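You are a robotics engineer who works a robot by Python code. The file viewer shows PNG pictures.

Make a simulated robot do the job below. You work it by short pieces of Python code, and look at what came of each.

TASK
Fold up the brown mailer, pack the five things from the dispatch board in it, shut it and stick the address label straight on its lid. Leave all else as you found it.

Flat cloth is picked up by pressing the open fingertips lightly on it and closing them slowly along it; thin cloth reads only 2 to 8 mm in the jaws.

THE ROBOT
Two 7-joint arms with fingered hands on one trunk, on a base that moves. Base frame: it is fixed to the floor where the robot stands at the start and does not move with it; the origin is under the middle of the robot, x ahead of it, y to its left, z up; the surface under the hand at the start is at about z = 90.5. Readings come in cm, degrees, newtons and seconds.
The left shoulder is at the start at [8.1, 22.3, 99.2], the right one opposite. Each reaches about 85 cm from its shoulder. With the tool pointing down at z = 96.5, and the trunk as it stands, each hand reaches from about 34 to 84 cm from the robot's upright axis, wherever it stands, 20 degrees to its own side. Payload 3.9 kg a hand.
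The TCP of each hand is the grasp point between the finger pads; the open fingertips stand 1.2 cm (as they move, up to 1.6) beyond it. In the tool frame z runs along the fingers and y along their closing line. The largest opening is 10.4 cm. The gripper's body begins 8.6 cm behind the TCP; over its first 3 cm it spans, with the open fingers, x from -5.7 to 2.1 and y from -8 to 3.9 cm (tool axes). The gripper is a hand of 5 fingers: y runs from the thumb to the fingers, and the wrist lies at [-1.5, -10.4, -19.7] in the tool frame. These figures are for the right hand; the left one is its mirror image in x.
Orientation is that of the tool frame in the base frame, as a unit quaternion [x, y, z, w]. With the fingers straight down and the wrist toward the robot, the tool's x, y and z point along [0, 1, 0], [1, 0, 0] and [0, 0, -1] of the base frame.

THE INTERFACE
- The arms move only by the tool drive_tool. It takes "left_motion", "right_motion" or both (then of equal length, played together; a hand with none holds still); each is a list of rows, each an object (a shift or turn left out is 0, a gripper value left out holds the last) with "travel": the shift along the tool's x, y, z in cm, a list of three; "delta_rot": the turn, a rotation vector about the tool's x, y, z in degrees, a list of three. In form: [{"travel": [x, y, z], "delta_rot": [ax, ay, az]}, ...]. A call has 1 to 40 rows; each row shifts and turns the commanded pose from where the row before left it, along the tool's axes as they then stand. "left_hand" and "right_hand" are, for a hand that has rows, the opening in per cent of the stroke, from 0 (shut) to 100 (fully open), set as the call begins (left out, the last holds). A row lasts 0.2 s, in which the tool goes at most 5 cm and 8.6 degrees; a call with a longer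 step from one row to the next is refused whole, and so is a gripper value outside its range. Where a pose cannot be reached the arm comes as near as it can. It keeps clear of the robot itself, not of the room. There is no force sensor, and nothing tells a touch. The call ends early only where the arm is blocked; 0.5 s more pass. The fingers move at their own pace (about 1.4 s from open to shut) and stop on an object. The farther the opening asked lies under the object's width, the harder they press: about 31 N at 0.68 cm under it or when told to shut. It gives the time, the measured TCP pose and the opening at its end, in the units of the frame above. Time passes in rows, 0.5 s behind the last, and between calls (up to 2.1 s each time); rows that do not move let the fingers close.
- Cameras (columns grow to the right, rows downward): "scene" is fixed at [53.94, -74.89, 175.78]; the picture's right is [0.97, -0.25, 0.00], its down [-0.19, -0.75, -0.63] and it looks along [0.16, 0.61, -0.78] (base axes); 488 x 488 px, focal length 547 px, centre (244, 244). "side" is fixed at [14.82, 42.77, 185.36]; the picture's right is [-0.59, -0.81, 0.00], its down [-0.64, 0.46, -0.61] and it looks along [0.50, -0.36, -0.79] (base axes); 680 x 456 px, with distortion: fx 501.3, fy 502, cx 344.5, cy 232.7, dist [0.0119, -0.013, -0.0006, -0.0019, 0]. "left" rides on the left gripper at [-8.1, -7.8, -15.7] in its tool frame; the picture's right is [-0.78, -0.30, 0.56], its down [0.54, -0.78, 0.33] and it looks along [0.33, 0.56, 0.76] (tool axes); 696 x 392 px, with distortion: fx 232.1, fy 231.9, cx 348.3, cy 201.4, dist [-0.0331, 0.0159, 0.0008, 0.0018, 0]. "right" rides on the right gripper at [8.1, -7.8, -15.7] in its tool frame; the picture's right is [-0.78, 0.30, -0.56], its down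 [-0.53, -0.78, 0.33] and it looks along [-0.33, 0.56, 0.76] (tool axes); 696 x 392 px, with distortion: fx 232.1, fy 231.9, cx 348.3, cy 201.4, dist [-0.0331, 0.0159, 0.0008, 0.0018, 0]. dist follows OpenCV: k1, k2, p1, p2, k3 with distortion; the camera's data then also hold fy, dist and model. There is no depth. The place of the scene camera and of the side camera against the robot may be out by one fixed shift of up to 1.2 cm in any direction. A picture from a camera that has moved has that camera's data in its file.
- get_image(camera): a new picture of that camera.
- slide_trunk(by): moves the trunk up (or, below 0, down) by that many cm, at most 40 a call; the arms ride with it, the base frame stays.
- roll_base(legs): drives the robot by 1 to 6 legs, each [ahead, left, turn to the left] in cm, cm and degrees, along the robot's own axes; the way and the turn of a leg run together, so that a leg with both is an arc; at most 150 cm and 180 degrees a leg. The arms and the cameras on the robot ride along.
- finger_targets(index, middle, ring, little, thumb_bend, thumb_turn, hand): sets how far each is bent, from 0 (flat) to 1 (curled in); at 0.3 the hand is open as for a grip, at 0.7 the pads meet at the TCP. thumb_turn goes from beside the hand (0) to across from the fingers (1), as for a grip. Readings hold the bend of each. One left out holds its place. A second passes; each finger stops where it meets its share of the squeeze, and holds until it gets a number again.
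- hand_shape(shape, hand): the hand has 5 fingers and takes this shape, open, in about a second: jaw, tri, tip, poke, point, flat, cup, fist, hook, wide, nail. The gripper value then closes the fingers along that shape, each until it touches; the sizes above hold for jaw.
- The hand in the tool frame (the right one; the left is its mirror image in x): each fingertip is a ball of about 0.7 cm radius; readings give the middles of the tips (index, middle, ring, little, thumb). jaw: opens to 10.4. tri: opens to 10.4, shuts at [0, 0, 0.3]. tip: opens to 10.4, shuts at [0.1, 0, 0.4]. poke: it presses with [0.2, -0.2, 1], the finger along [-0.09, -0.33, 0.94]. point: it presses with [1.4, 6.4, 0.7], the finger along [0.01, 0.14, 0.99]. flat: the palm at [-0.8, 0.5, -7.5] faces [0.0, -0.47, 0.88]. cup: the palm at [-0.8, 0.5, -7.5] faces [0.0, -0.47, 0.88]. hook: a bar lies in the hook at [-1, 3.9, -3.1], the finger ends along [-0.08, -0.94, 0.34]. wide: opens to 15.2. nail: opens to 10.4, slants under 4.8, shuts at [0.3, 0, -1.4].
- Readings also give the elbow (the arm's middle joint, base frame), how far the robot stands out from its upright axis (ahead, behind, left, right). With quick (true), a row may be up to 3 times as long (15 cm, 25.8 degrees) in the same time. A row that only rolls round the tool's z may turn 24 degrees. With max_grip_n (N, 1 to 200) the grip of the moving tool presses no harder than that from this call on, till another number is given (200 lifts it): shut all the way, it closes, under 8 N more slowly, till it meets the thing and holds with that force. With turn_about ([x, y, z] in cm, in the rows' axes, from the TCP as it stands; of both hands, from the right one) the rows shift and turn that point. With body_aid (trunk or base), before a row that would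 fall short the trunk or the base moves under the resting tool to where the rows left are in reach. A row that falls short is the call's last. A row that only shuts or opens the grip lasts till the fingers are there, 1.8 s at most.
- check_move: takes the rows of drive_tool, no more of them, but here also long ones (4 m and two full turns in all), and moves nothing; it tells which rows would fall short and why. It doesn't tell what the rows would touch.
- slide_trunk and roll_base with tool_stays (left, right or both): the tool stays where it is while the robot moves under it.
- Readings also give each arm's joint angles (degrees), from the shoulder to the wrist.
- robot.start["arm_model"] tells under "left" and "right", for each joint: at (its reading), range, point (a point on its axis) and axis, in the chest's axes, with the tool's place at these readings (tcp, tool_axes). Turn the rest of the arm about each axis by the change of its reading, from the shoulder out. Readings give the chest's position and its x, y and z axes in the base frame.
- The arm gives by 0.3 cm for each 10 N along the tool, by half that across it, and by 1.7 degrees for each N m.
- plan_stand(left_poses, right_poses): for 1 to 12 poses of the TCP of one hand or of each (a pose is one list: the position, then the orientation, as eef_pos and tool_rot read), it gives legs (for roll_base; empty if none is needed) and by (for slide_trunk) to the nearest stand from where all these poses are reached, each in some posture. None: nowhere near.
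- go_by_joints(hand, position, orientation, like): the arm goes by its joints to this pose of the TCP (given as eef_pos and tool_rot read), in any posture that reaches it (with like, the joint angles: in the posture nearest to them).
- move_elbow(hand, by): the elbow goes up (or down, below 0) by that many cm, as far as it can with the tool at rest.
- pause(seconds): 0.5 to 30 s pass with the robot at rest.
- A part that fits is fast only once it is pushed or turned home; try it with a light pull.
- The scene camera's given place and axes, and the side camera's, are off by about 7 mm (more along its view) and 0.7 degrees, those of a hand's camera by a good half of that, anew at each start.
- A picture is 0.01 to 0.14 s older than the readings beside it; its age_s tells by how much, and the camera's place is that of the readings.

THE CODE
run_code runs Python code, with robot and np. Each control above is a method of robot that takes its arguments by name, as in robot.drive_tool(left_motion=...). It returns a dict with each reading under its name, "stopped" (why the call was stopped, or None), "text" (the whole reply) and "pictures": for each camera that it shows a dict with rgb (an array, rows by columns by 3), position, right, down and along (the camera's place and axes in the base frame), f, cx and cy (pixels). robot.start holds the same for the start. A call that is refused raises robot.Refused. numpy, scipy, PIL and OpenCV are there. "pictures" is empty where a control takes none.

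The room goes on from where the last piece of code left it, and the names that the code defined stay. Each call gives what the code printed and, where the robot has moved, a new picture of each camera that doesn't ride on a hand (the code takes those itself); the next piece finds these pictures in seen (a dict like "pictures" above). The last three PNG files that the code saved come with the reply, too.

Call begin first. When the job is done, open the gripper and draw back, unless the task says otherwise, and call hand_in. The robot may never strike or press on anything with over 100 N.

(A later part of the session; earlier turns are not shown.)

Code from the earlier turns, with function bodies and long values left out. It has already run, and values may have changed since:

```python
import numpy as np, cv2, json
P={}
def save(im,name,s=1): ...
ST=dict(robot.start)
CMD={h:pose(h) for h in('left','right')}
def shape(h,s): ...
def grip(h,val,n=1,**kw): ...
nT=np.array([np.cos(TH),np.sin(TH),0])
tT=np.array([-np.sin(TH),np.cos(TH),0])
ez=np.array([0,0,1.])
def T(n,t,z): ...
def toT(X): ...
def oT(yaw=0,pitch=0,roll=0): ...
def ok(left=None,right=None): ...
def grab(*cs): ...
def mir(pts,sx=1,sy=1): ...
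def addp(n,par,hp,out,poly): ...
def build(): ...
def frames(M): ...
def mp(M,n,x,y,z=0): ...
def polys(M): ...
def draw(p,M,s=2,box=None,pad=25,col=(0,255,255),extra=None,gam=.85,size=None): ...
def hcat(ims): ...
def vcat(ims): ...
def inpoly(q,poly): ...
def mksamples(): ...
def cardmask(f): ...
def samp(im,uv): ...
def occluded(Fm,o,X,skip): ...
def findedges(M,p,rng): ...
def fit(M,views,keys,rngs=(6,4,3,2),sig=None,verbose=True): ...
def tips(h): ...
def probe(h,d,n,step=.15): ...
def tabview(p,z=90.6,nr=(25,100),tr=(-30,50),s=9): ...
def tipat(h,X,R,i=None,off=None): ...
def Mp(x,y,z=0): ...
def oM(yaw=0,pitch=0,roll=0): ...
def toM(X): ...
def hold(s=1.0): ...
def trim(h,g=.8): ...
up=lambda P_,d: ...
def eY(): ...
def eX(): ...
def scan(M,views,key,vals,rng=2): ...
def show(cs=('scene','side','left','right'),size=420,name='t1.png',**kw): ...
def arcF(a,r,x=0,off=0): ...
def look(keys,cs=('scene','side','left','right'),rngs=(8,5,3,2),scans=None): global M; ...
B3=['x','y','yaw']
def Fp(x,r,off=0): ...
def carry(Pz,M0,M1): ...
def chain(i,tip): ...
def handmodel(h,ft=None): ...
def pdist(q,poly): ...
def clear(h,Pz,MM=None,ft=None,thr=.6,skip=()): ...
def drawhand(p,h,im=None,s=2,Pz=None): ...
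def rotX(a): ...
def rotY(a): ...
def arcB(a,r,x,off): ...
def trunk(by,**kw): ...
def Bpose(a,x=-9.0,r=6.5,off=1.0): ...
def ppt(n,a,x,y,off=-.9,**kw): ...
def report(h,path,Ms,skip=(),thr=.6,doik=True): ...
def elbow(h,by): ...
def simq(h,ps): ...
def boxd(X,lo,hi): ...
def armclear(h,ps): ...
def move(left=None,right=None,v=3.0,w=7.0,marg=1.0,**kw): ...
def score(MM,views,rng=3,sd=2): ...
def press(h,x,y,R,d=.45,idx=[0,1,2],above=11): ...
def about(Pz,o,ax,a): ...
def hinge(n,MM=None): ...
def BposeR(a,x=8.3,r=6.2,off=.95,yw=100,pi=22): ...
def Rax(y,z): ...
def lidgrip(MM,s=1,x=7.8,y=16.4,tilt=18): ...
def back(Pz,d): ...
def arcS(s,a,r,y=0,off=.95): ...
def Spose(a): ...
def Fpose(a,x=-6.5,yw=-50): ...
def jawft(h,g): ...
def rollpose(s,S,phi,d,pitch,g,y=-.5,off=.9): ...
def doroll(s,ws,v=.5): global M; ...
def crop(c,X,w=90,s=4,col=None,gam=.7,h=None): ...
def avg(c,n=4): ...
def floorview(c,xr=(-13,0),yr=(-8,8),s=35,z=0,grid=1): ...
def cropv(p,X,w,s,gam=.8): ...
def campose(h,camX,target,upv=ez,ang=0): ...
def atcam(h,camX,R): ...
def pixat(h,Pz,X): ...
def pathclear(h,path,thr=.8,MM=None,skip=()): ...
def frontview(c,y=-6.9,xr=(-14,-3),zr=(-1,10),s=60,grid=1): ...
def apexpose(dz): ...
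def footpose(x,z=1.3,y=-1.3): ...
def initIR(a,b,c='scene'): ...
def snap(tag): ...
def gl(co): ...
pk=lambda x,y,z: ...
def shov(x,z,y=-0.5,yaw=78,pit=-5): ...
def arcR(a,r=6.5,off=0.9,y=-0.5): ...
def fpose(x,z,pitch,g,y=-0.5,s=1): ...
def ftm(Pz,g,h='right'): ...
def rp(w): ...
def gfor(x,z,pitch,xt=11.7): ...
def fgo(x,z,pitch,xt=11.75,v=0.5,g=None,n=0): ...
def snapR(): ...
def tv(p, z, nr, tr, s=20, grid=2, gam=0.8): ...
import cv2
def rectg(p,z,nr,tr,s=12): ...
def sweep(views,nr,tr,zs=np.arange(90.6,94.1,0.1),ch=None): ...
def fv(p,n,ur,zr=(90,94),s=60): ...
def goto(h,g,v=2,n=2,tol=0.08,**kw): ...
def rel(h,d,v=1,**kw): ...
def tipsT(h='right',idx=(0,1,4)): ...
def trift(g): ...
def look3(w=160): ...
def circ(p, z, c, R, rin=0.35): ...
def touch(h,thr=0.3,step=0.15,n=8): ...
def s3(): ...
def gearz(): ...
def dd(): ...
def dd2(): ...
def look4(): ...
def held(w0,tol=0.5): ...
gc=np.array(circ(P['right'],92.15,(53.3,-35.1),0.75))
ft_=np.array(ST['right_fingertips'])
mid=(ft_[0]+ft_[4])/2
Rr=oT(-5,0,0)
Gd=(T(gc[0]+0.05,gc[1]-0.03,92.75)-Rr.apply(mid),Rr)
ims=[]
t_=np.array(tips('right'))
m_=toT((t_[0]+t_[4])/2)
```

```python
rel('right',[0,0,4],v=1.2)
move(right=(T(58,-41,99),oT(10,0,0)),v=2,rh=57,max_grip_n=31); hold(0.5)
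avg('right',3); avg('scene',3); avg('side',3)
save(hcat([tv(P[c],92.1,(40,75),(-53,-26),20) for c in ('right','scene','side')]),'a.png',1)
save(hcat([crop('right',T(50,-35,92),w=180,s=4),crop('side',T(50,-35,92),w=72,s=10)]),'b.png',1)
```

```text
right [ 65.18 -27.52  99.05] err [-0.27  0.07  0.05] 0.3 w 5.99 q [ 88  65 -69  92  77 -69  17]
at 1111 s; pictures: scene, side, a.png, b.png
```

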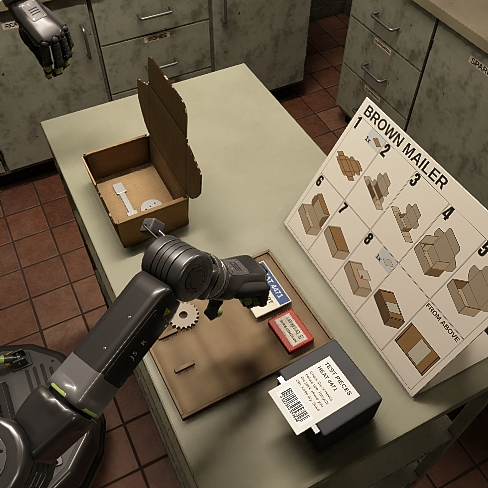

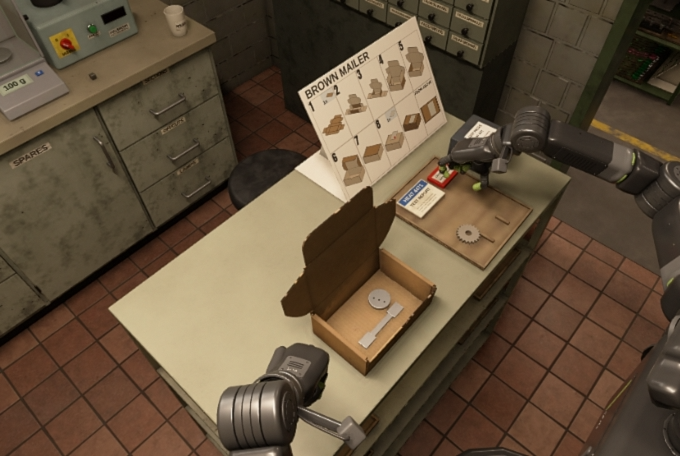

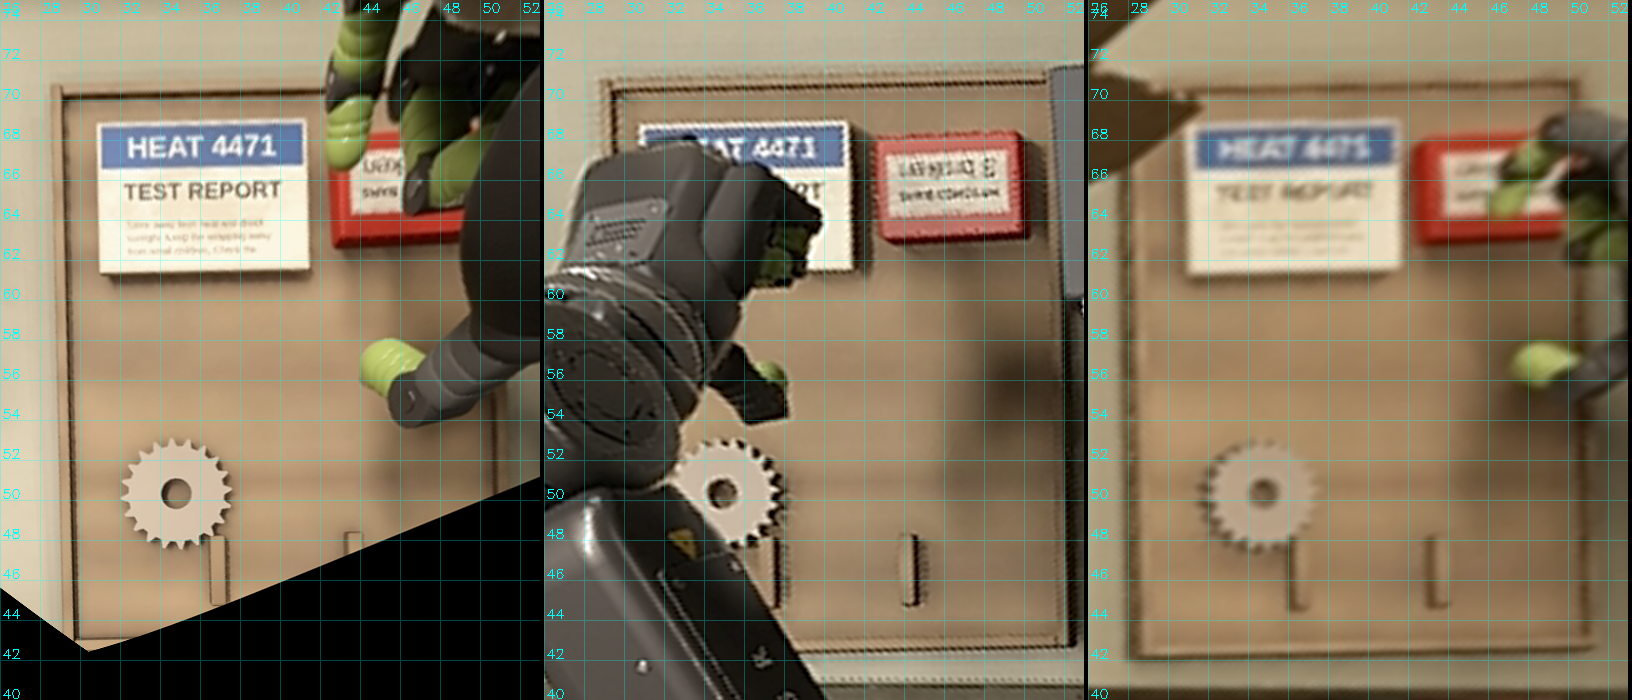

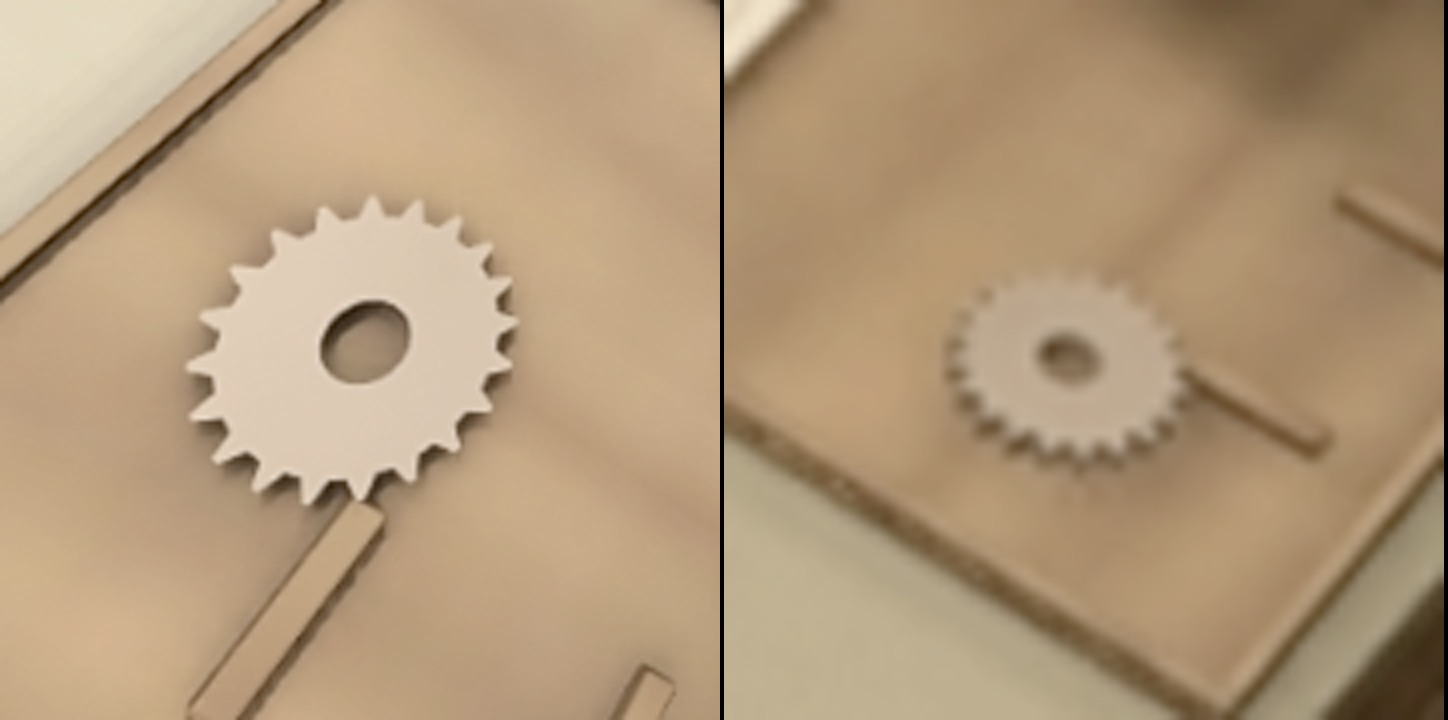

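```python
def teeth(p,c,z=92.15):
    s=40; im=rectg(p,z,(c[0]-4,c[0]+4),(c[1]-4,c[1]+4),s).astype(np.float32)
    ch=im[...,2]/(im[...,0]+1)   # grey vs brown
    a=np.radians(np.arange(0,360,1.0)); 
    v=np.zeros(len(a))
    for r in (2.55,2.6,2.65,2.7):
        v+=cv2.remap(ch,((4-r*np.sin(a))*s).astype(np.float32)[None],((4-r*np.cos(a))*s).astype(np.float32)[None],cv2.INTER_LINEAR)[0]
    v-=v.mean()
    F=[(abs(np.sum(v*np.exp(-1j*k*a))),k) for k in range(16,26)]; k=max(F)[1]
    ph=-np.degrees(np.angle(np.sum(v*np.exp(-1j*k*a))))/k
    return k,round(ph,1)   # tooth at yaw ph (CCW from +n)
Gd=(T(50.35,-34.8,95),oT(0,0,0))
move(right=Gd,v=2,rh=56); hold(0.5); grip('right',51,2); hold(0.6)
avg('right',3)
gc=np.array(circ(P['right'],92.15,(50.35,-34.8),0.75)); print(gc,teeth(P['right'],gc))
ft_=np.array(ST['right_fingertips']); print(ft_[[0,4]])
save(tv(P['right'],92.15,(42,56),(-40,-27),50,grid=1),'a.png',1)
```

```text
right [ 56.55 -23.14  95.11] err [-0.1   0.04  0.11] 0.4 w 5.85 q [ 85  71 -73 118  63 -72  49]
[ 50.15 -34.68] (20, np.float64(4.3))
[[-0.02  3.29 -0.98]
 [ 0.04 -3.48 -1.08]]
at 1115 s; pictures: scene, side, a.png
```

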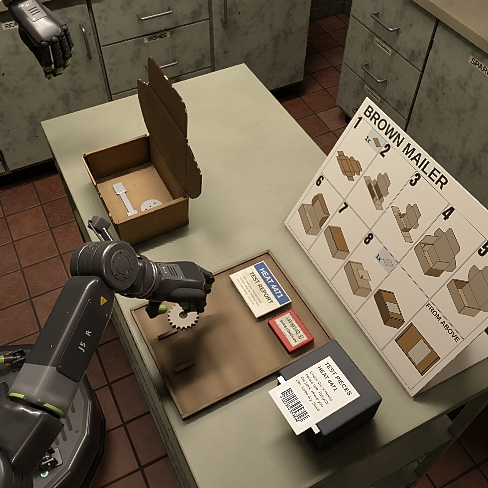

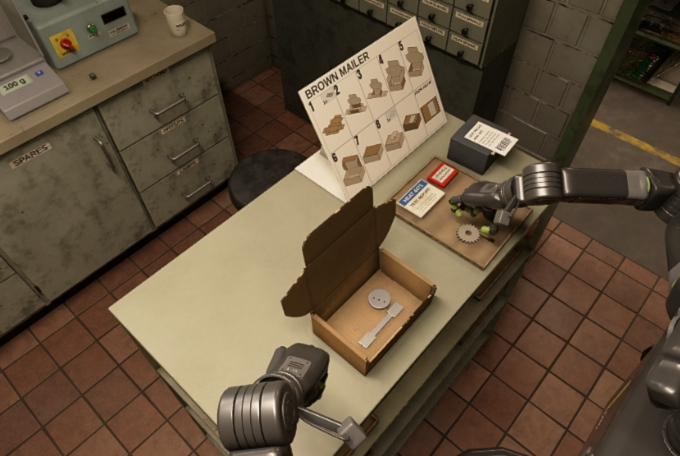

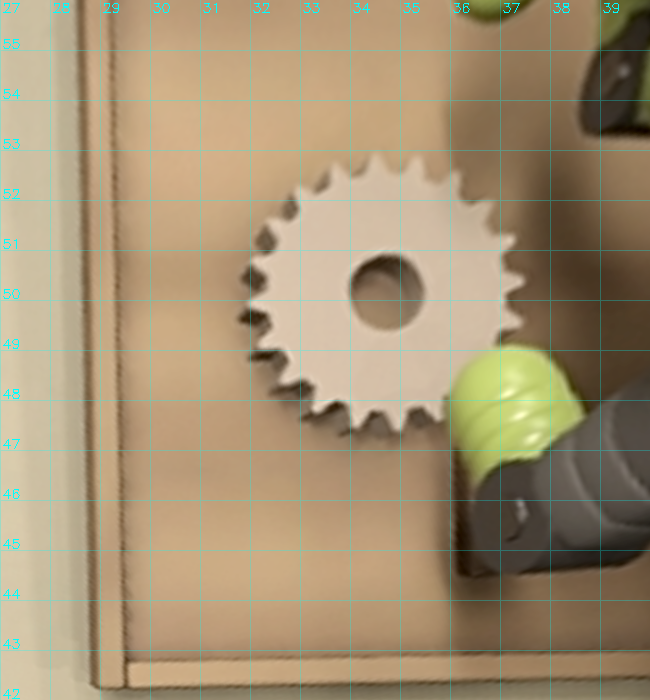

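```python
mid=(ft_[0]+ft_[4])/2
Rr=oT(4.3,0,0)
Gd=(T(50.13,-34.72+0.42,92.75)-Rr.apply(mid),Rr)
print(goto('right',up(Gd,0.5),v=1.0),tipsT('right',(0,4)))
rel('right',[0,0,-0.9],v=0.5); print(dd2())
touch('right',thr=0.4,step=0.15); print(dd2(),tipsT('right',(0,4)))
ims=[s3()]
grip('right',0,2,max_grip_n=6)
for i in range(3):
    print(ST['right_width'],dd2()); hold(0.5)
ims.append(s3())
rel('right',[0,0,1.3],v=0.6)
print(ST['right_width'],dd2(),tipsT('right',(0,4))); ims.append(s3())
save(hcat(ims),'a.png',1)
```

```text
[-0.11 -0.   -0.06] [[53.4, -34.06, 93.15], [46.64, -34.49, 93.23]]
(6.77, [92.26, 92.34], 91.27, 0.11)
touch 0.11 0.62 91.03
(6.82, [92.02, 92.06], 91.03, 0.62) [[53.62, -33.95, 92.02], [46.81, -34.35, 92.06]]
4.95 (6.33, [92.21, 92.17], 90.88, 0.47)
4.95 (6.33, [92.21, 92.17], 90.88, 0.47)
4.95 (6.33, [92.21, 92.17], 90.88, 0.47)
5.02 (6.06, [93.24, 93.2], 91.93, 0.22) [[53.2, -33.88, 93.24], [47.16, -34.35, 93.2]]
at 1124 s; pictures: scene, side, a.png
```

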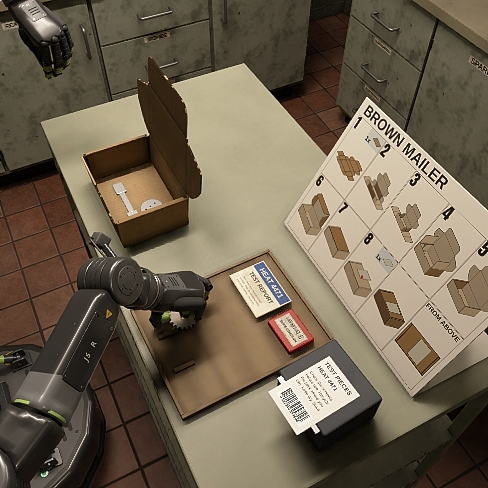

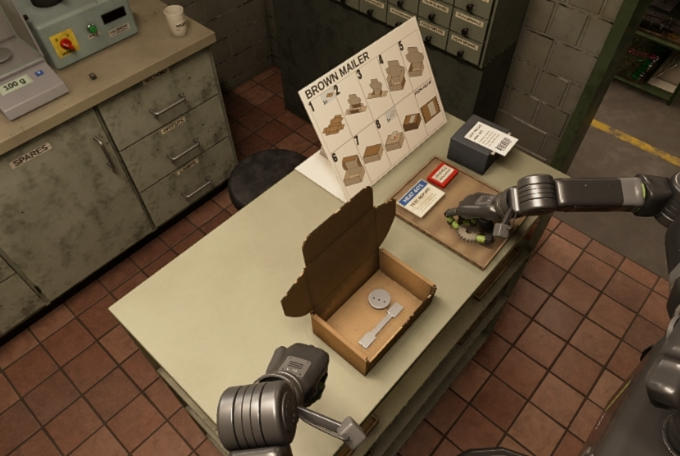

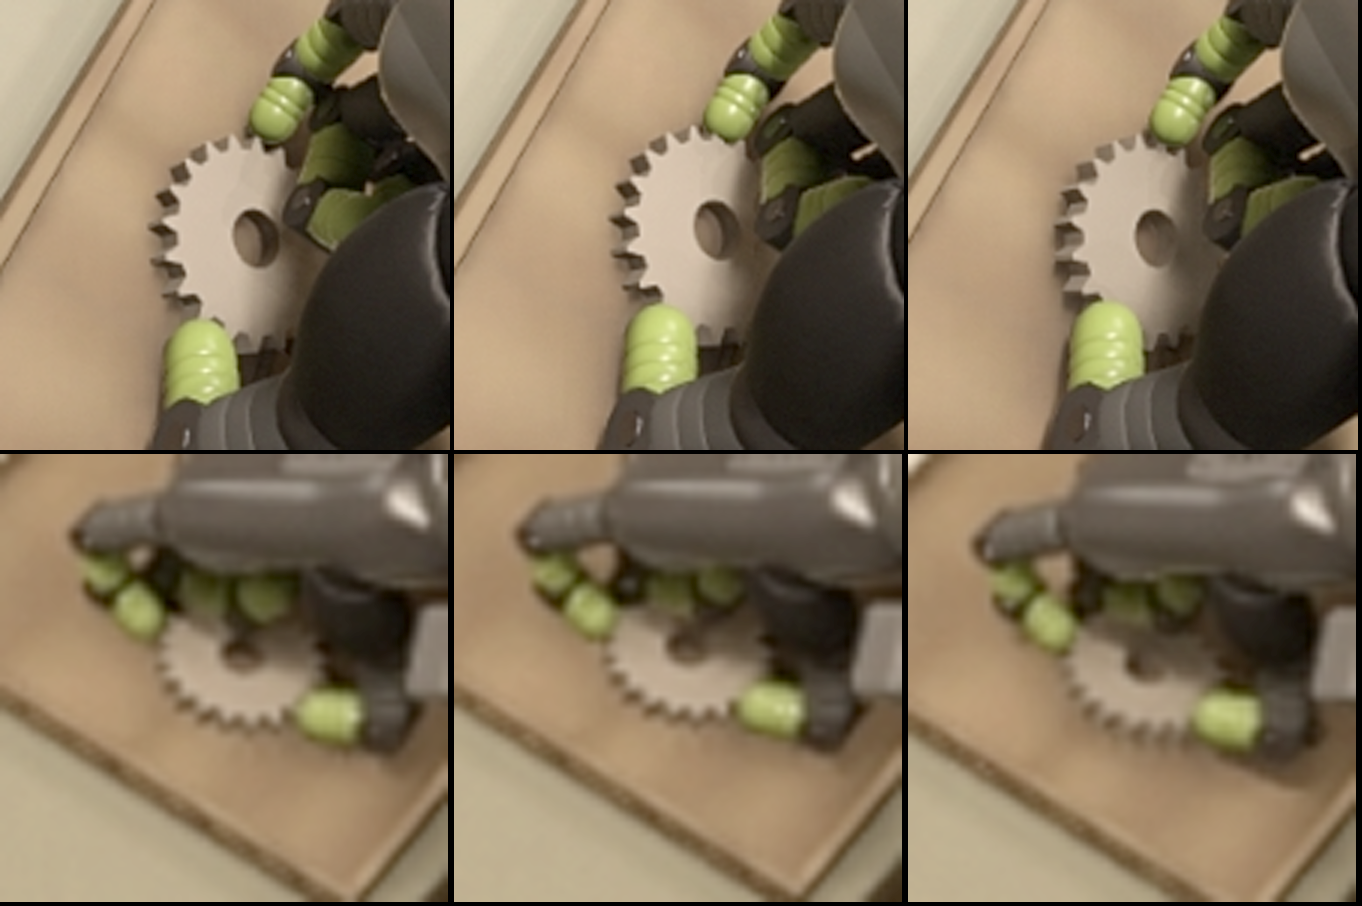

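```python
ims=[]
rel('right',tT*3.4,v=0.5)
print(ST['right_width'],dd2(),tipsT('right',(0,4))); ims.append(s3())
if ST['right_width']>4.5:
    rel('right',[0,0,-0.3],v=0.3)
    print(ST['right_width'],dd2(),tipsT('right',(0,4))); ims.append(s3())
    rel('right',[0,0,0.6],v=0.3,rh=62,max_grip_n=31); hold(0.5)
    ims.append(s3())
    rel('right',[0,0,3],v=1)
    ims.append(s3())
save(hcat(ims),'a.png',1)
```

```text
4.99 (6.06, [93.23, 93.19], 91.92, 0.21) [[53.37, -30.57, 93.23], [47.33, -31.04, 93.19]]
4.96 (6.06, [93.02, 92.98], 91.71, 0.3) [[53.14, -30.46, 93.02], [47.1, -30.93, 92.98]]
at 1129 s; pictures: scene, side, a.png
```

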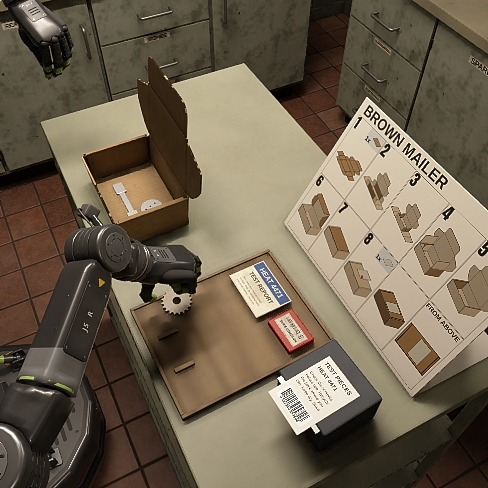

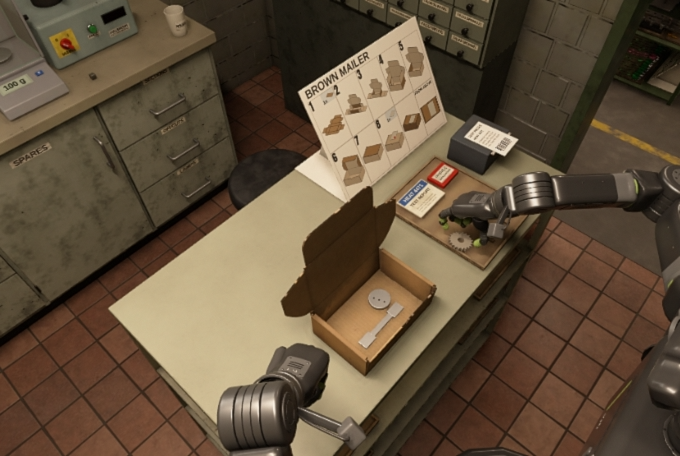

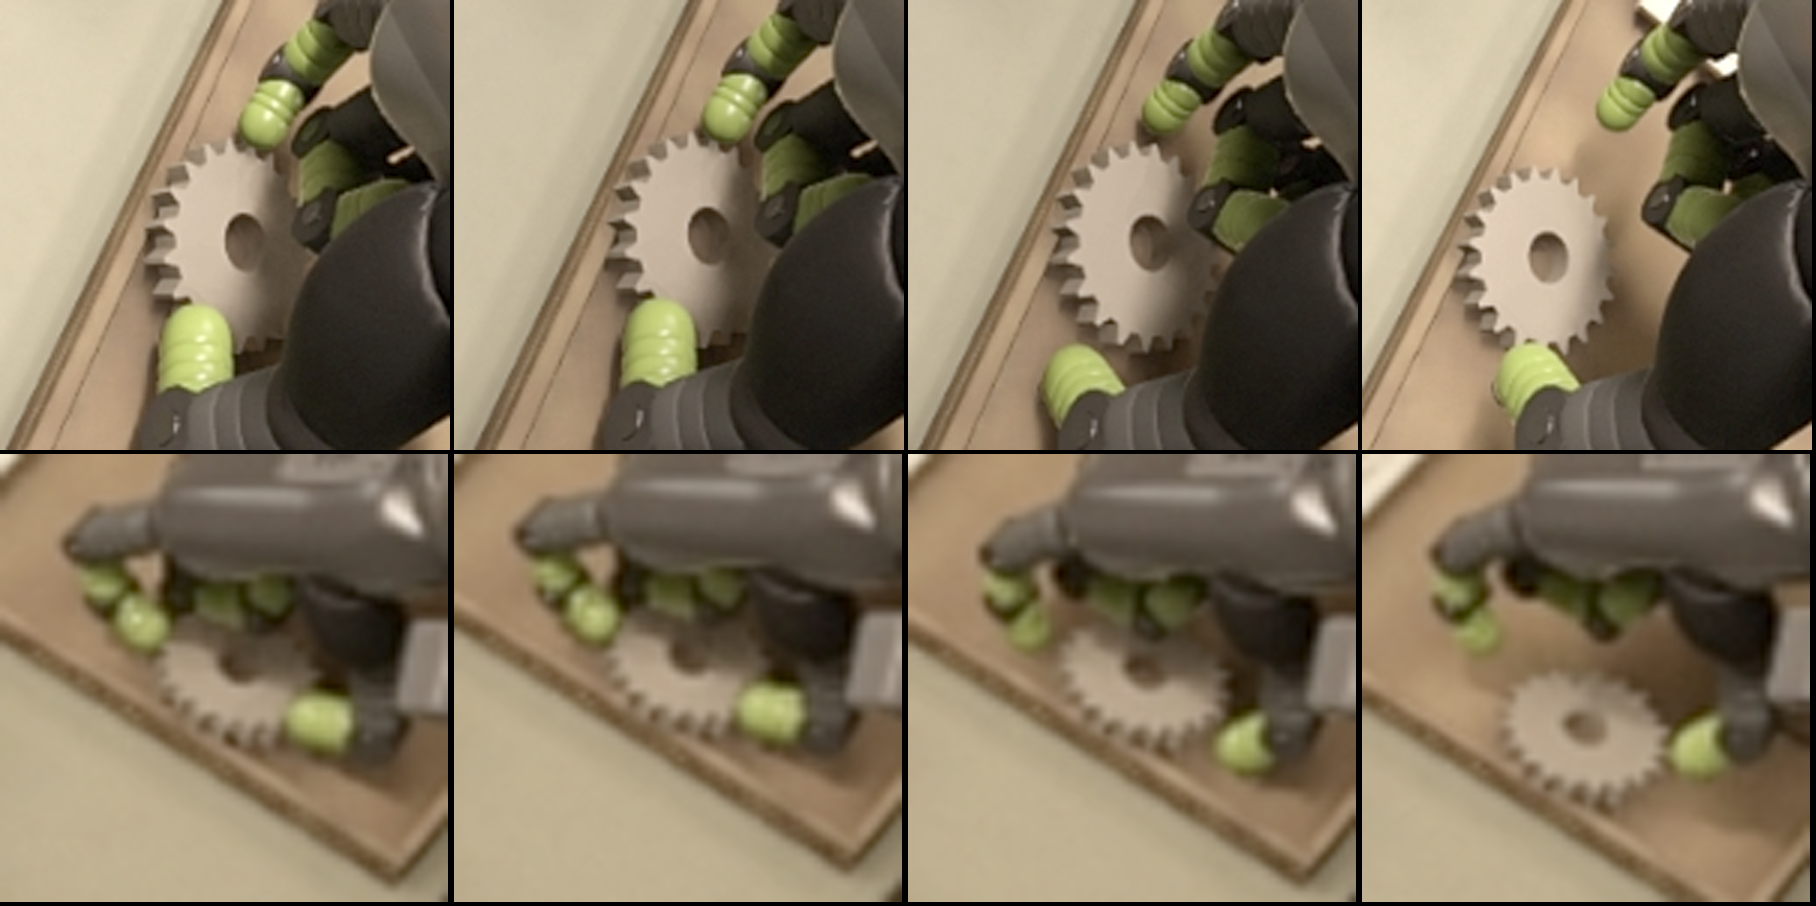

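```python
shape('right','tri'); hold(0.5); grip('right',64,2); hold(0.5)
avg('right',3); grab('scene','side')
for z in (92.4,92.55,92.7):
    print(z,[circ(P[c_],z,(50.2,-31.3),0.75) for c_ in ('right','scene','side')])
gc=np.array(circ(P['right'],92.55,(50.2,-31.3),0.75)); k_,ph=teeth(P['right'],gc,92.55); print(gc,k_,ph)
yw=((ph+9)+9)%18-9; print(yw)
save(tv(P['right'],92.55,(42,56),(-40,-27),50,grid=1),'b.png',1)
Gd=(T(gc[0],gc[1],92.9),oT(yw,0,0))
print(goto('right',up(Gd,1.2),v=1),tipsT())
rel('right',[0,0,-1.3],v=0.6)
touch('right',thr=0.2,step=0.1); print(tipsT(),dd())
look3()
```

```text
92.4 [(np.float64(50.28), np.float64(-31.58)), (np.float64(50.36), np.float64(-31.66)), (np.float64(50.52), np.float64(-31.66))]
92.55 [(np.float64(50.24), np.float64(-31.5)), (np.float64(50.32), np.float64(-31.74)), (np.float64(50.48), np.float64(-31.54))]
92.7 [(np.float64(50.16), np.float64(-31.46)), (np.float64(50.28), np.float64(-31.86)), (np.float64(50.44), np.float64(-31.46))]
[ 50.24 -31.5 ] 20 2.2
-6.800000000000001
[-0.05  0.11 -0.15] [[54.3, -31.07, 93.6], [54.07, -32.67, 93.53], [46.17, -30.87, 93.64]]
touch 0.1 0.31 92.48
[[54.15, -31.21, 92.14], [53.9, -32.78, 92.06], [46.01, -31.01, 92.16]] (8.07, [92.14, 92.06, 92.16], np.float64(92.48), np.float64(0.31))
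at 1138 s; pictures: scene, side, b.png, a.png
```

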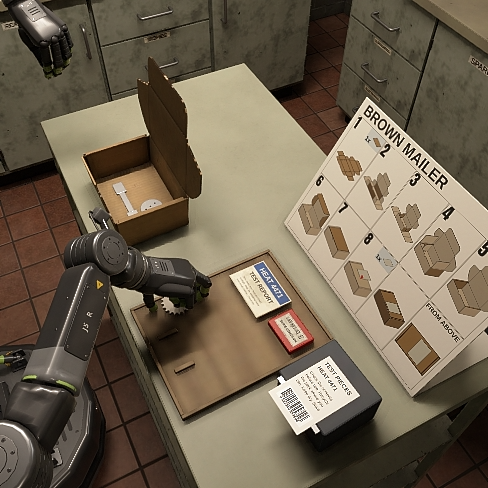

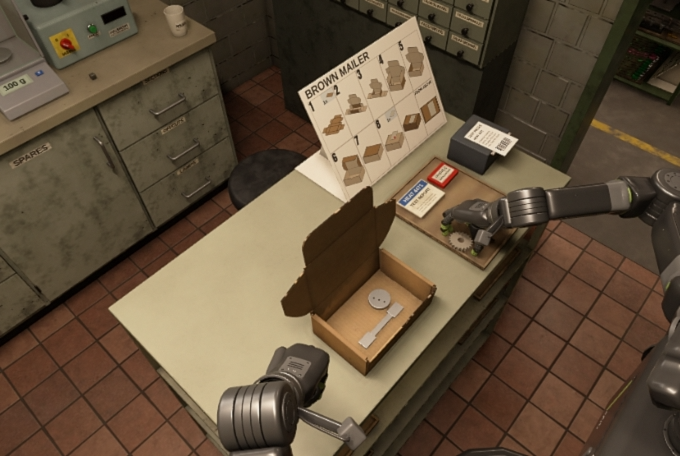

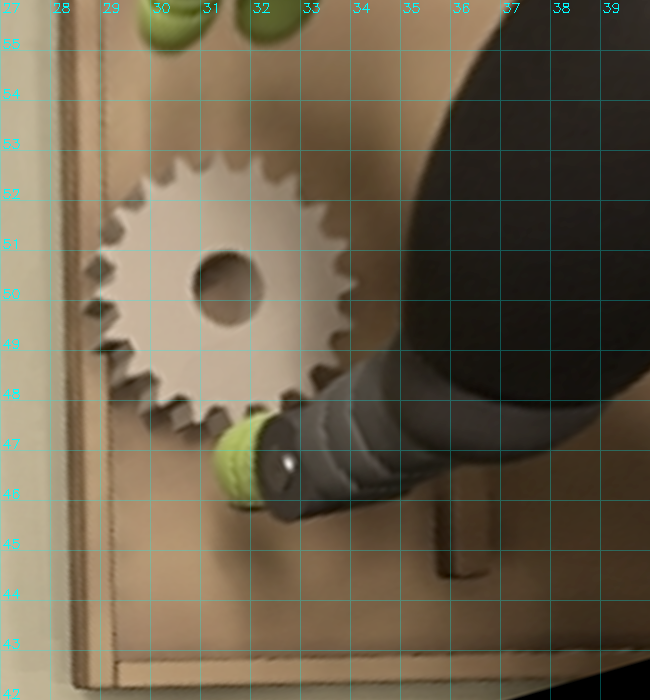

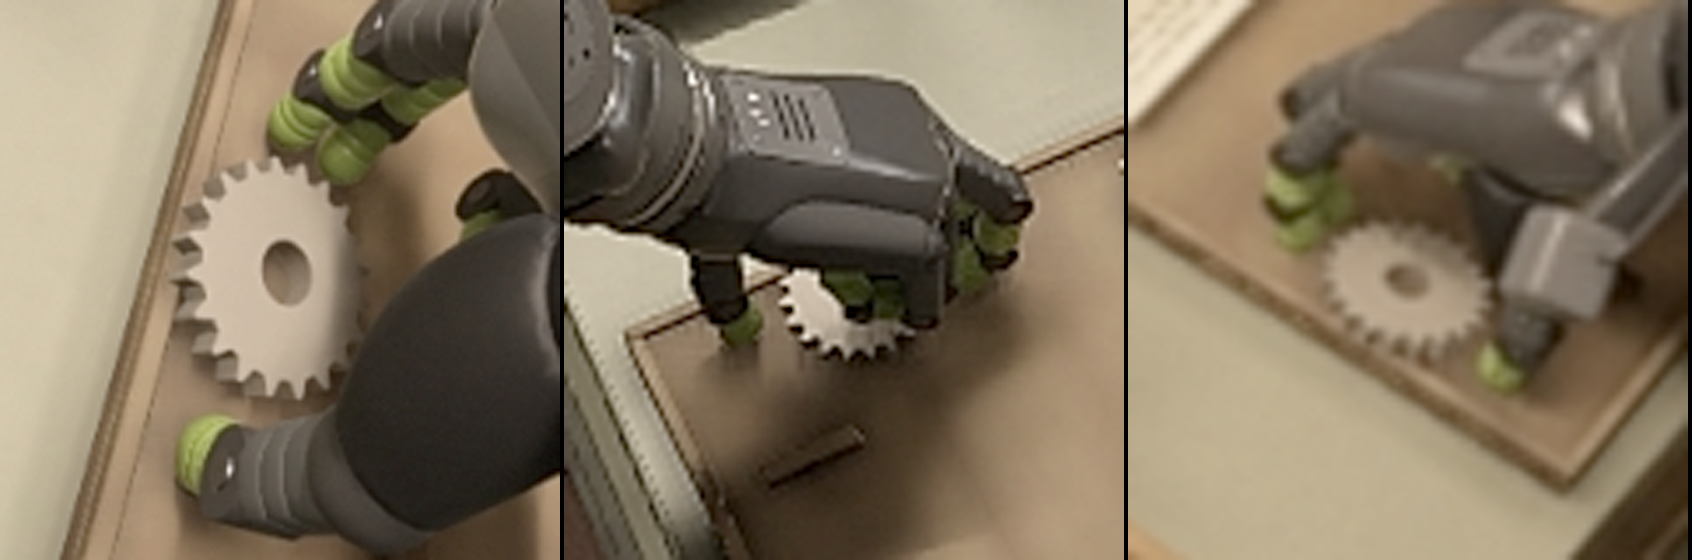

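```python
rel('right',nT*0.15+ez*0.12,v=0.5)
ims=[]
grip('right',0,2,max_grip_n=12)
for i in range(4):
    print(ST['right_width'],dd()); hold(0.5)
ims.append(s3())
rel('right',[0,0,1.8],v=0.6)
print(ST['right_width'],dd()); ims.append(s3())
if ST['right_width']>4.3:
    hold(1.5); print(ST['right_width'],dd()); ims.append(s3())
    p_=CMD['right'][0].copy(); R_=CMD['right'][1]
    move(right=[(p_+nT*3-tT*3,oT(10,0,0)),(p_+nT*5-tT*6,R_),(p_+nT*3-tT*3,oT(10,0,0)),(p_+nT*5-tT*6,R_)],v=2.2,w=7,quiet=True)
    print(ST['right_width'],dd()); ims.append(s3())
save(hcat(ims),'a.png',1)
```

```text
5.08 (6.51, [91.94, 92.05, 92.11], np.float64(92.39), np.float64(0.1))
4.76 (6.22, [92.17, 92.11, 92.2], np.float64(92.5), np.float64(0.21))
4.71 (6.22, [92.16, 92.1, 92.19], np.float64(92.49), np.float64(0.2))
4.71 (6.22, [92.17, 92.1, 92.19], np.float64(92.49), np.float64(0.2))
4.7 (6.18, [93.97, 93.91, 94.05], np.float64(94.31), np.float64(0.22))
4.7 (6.18, [93.98, 93.92, 94.04], np.float64(94.31), np.float64(0.22))
4.72 (6.23, [93.91, 93.85, 93.94], np.float64(94.23), np.float64(0.14))
at 1147 s; pictures: scene, side, a.png
```

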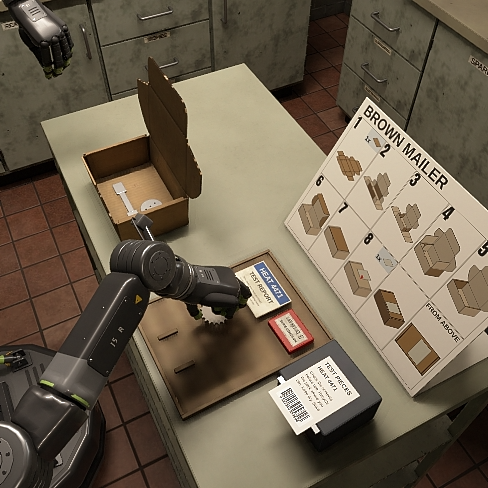

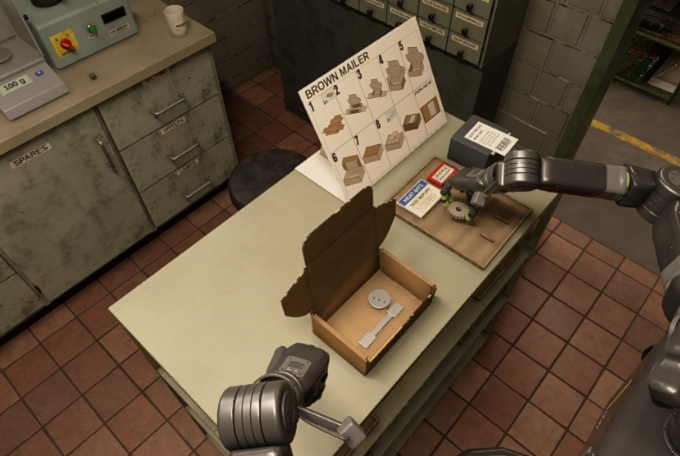

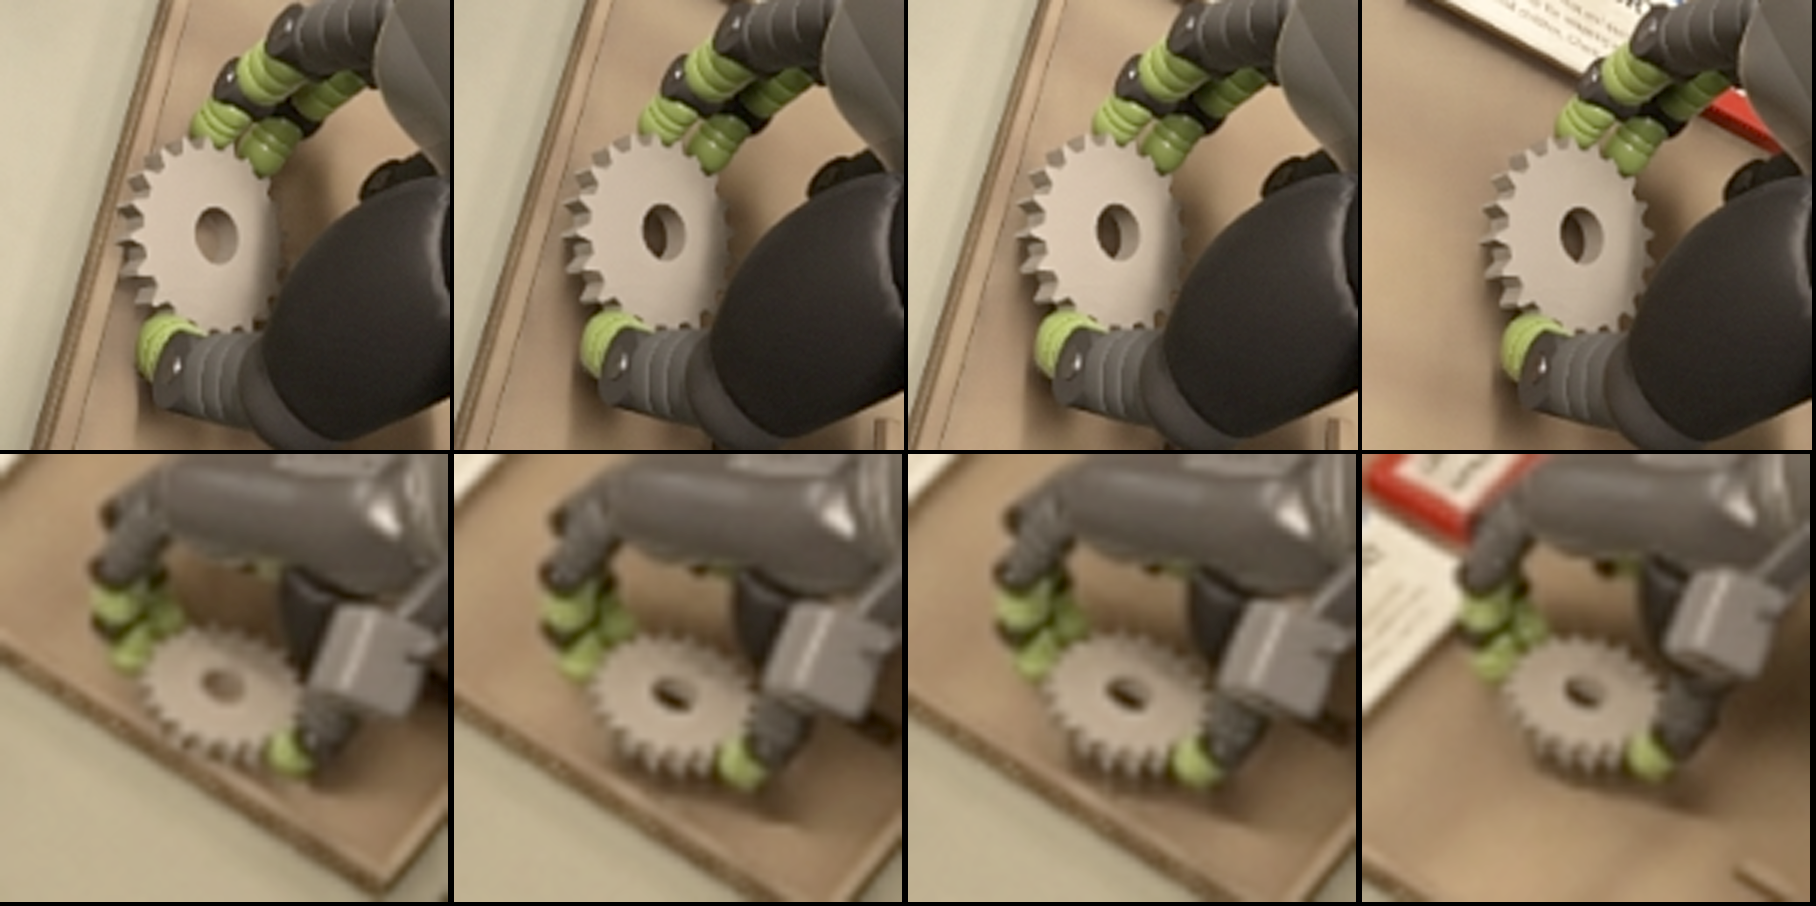

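```python
w0=ST['right_width']
Pd=(Mp(-2.9,1.65,1.15),oM(87,0,0))
print({k:v for k,v in clear('right',Pd,ft=trift(60),thr=1.0).items()})
path=[(T(54,-35,95.3),oT(25,0,0)),(T(52,-27,95.5),oT(70,0,0)),(T(51.5,-23.5,96),oM(87,0,0)),(T(51.5,-23,100.8),oM(87,0,0)),(Mp(-2.9,-1.0,10),oM(87,0,0)),up(Pd,7),Pd]
print(ok(right=path))
move(right=path[:3],v=1.5,w=4.5); held(w0)
move(right=path[3:5],v=1.5); held(w0)
print(goto('right',up(Pd,7),v=1.2)); held(w0)
print(goto('right',up(Pd,1.3),v=1.2)); held(w0)
look4()
```

```text
{'base': ('mid2', 0.0), 'B': ('lit0', 0.8), 'L': ('palm', 0.6), 'IL': ('mid0', 0.6), 'table': ('mid2', 0.2)}
True
right [ 55.35 -11.79  96.  ] err [0.01 0.1  0.  ] 0.4 w 4.72 q [ 84  50 -67  88 110 -80 -49]
width 4.72 held
right [ 50.92  10.86 100.92] err [-0.12  0.11  0.12] 0.3 w 4.72 q [ 94  20 -74  80 104 -73 -27]
width 4.72 held
[-0.03 -0.1   0.02]
width 4.75 held
[ 0.02  0.16 -0.1 ]
width 4.75 held
at 1161 s; pictures: scene, side, a.png
```

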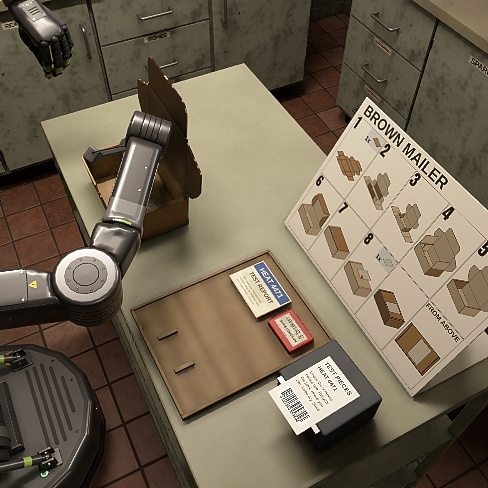

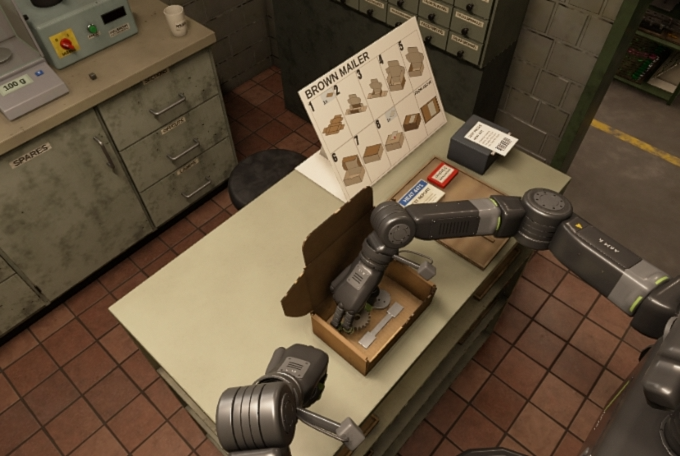

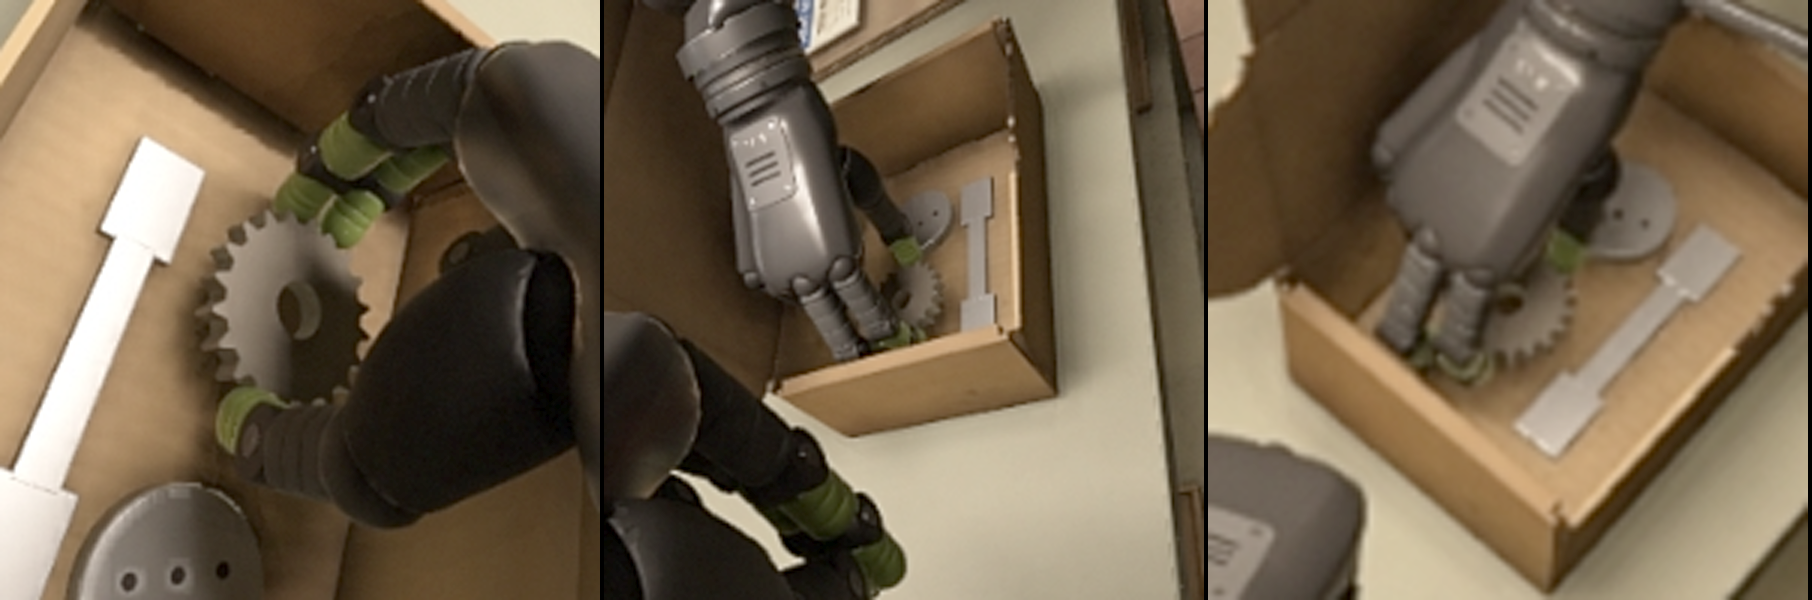

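```python
rel('right',[0,0,-1.25],v=0.5); print(dd())
grip('right',59,2); hold(0.6)
rel('right',ez*6,v=1.2)
move(right=[(Mp(-2.5,-1.0,11),oM(87,0,0))],v=2)
look(B3+['F','B','L'])
save(floorview('right',(-12,12),(-8,8),30),'b.png',1)
move(right=[(T(51.5,-23,102),oM(80,0,0)),(T(60,-40,99),oT(20,0,0)),(T(66,-46.2,97),oT(1.3,0,0))],v=3,rh=61); hold(0.5)
avg('right',3); grab('scene')
save(hcat([tv(P[c],92.4,(59,73),(-53,-27),30,grid=1) for c in ('right','scene')]),'a.png',1)
for y in (0,0.6,1.2):
    for yaw in (0,15):
        print(y,yaw,{k:v for k,v in clear('right',(Mp(0.8,y,2.0),oM(yaw,0,0)),ft=trift(57),thr=1.2).items()})
```

```text
(6.29, [91.67, 91.68, 91.76], np.float64(92.08), np.float64(0.15))
right [ 51.16  10.34 101.89] err [ 0.04 -0.02  0.09] 0.2 w 6.12 q [ 95  20 -73  80 104 -74 -27]
fit 1027 0.43 {'x': 52.61, 'y': 8.05, 'yaw': 12.1, 'F': 84.4, 'B': 83.4, 'L': 0.6}
right [ 74.31 -30.68  97.25] err [-0.07  0.27  0.25] 0.2 w 6.26 q [ 92  54 -75  66  76 -64  10]
0 0 {'base': ('idx2', 0.9), 'table': ('idx2', 1.1)}
0 15 {'base': ('idx2', 0.9), 'B': ('mid1', 1.2), 'table': ('idx2', 1.1)}
0.6 0 {'base': ('idx2', 0.9), 'B': ('mid1', 0.6), 'L': ('mid0', 0.9), 'table': ('idx2', 1.1)}
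0.6 15 {'base': ('idx2', 0.9), 'B': ('mid1', 0.6), 'L': ('mid0', 0.8), 'table': ('idx2', 1.1)}
1.2 0 {'base': ('idx2', 0.9), 'B': ('mid1', 0.0), 'L': ('mid0', 0.4), 'table': ('idx2', 1.1)}
1.2 15 {'base': ('idx2', 0.9), 'B': ('mid1', -0.0), 'L': ('mid0', 0.3), 'table': ('idx2', 1.1)}
at 1173 s; pictures: scene, side, b.png, a.png
```

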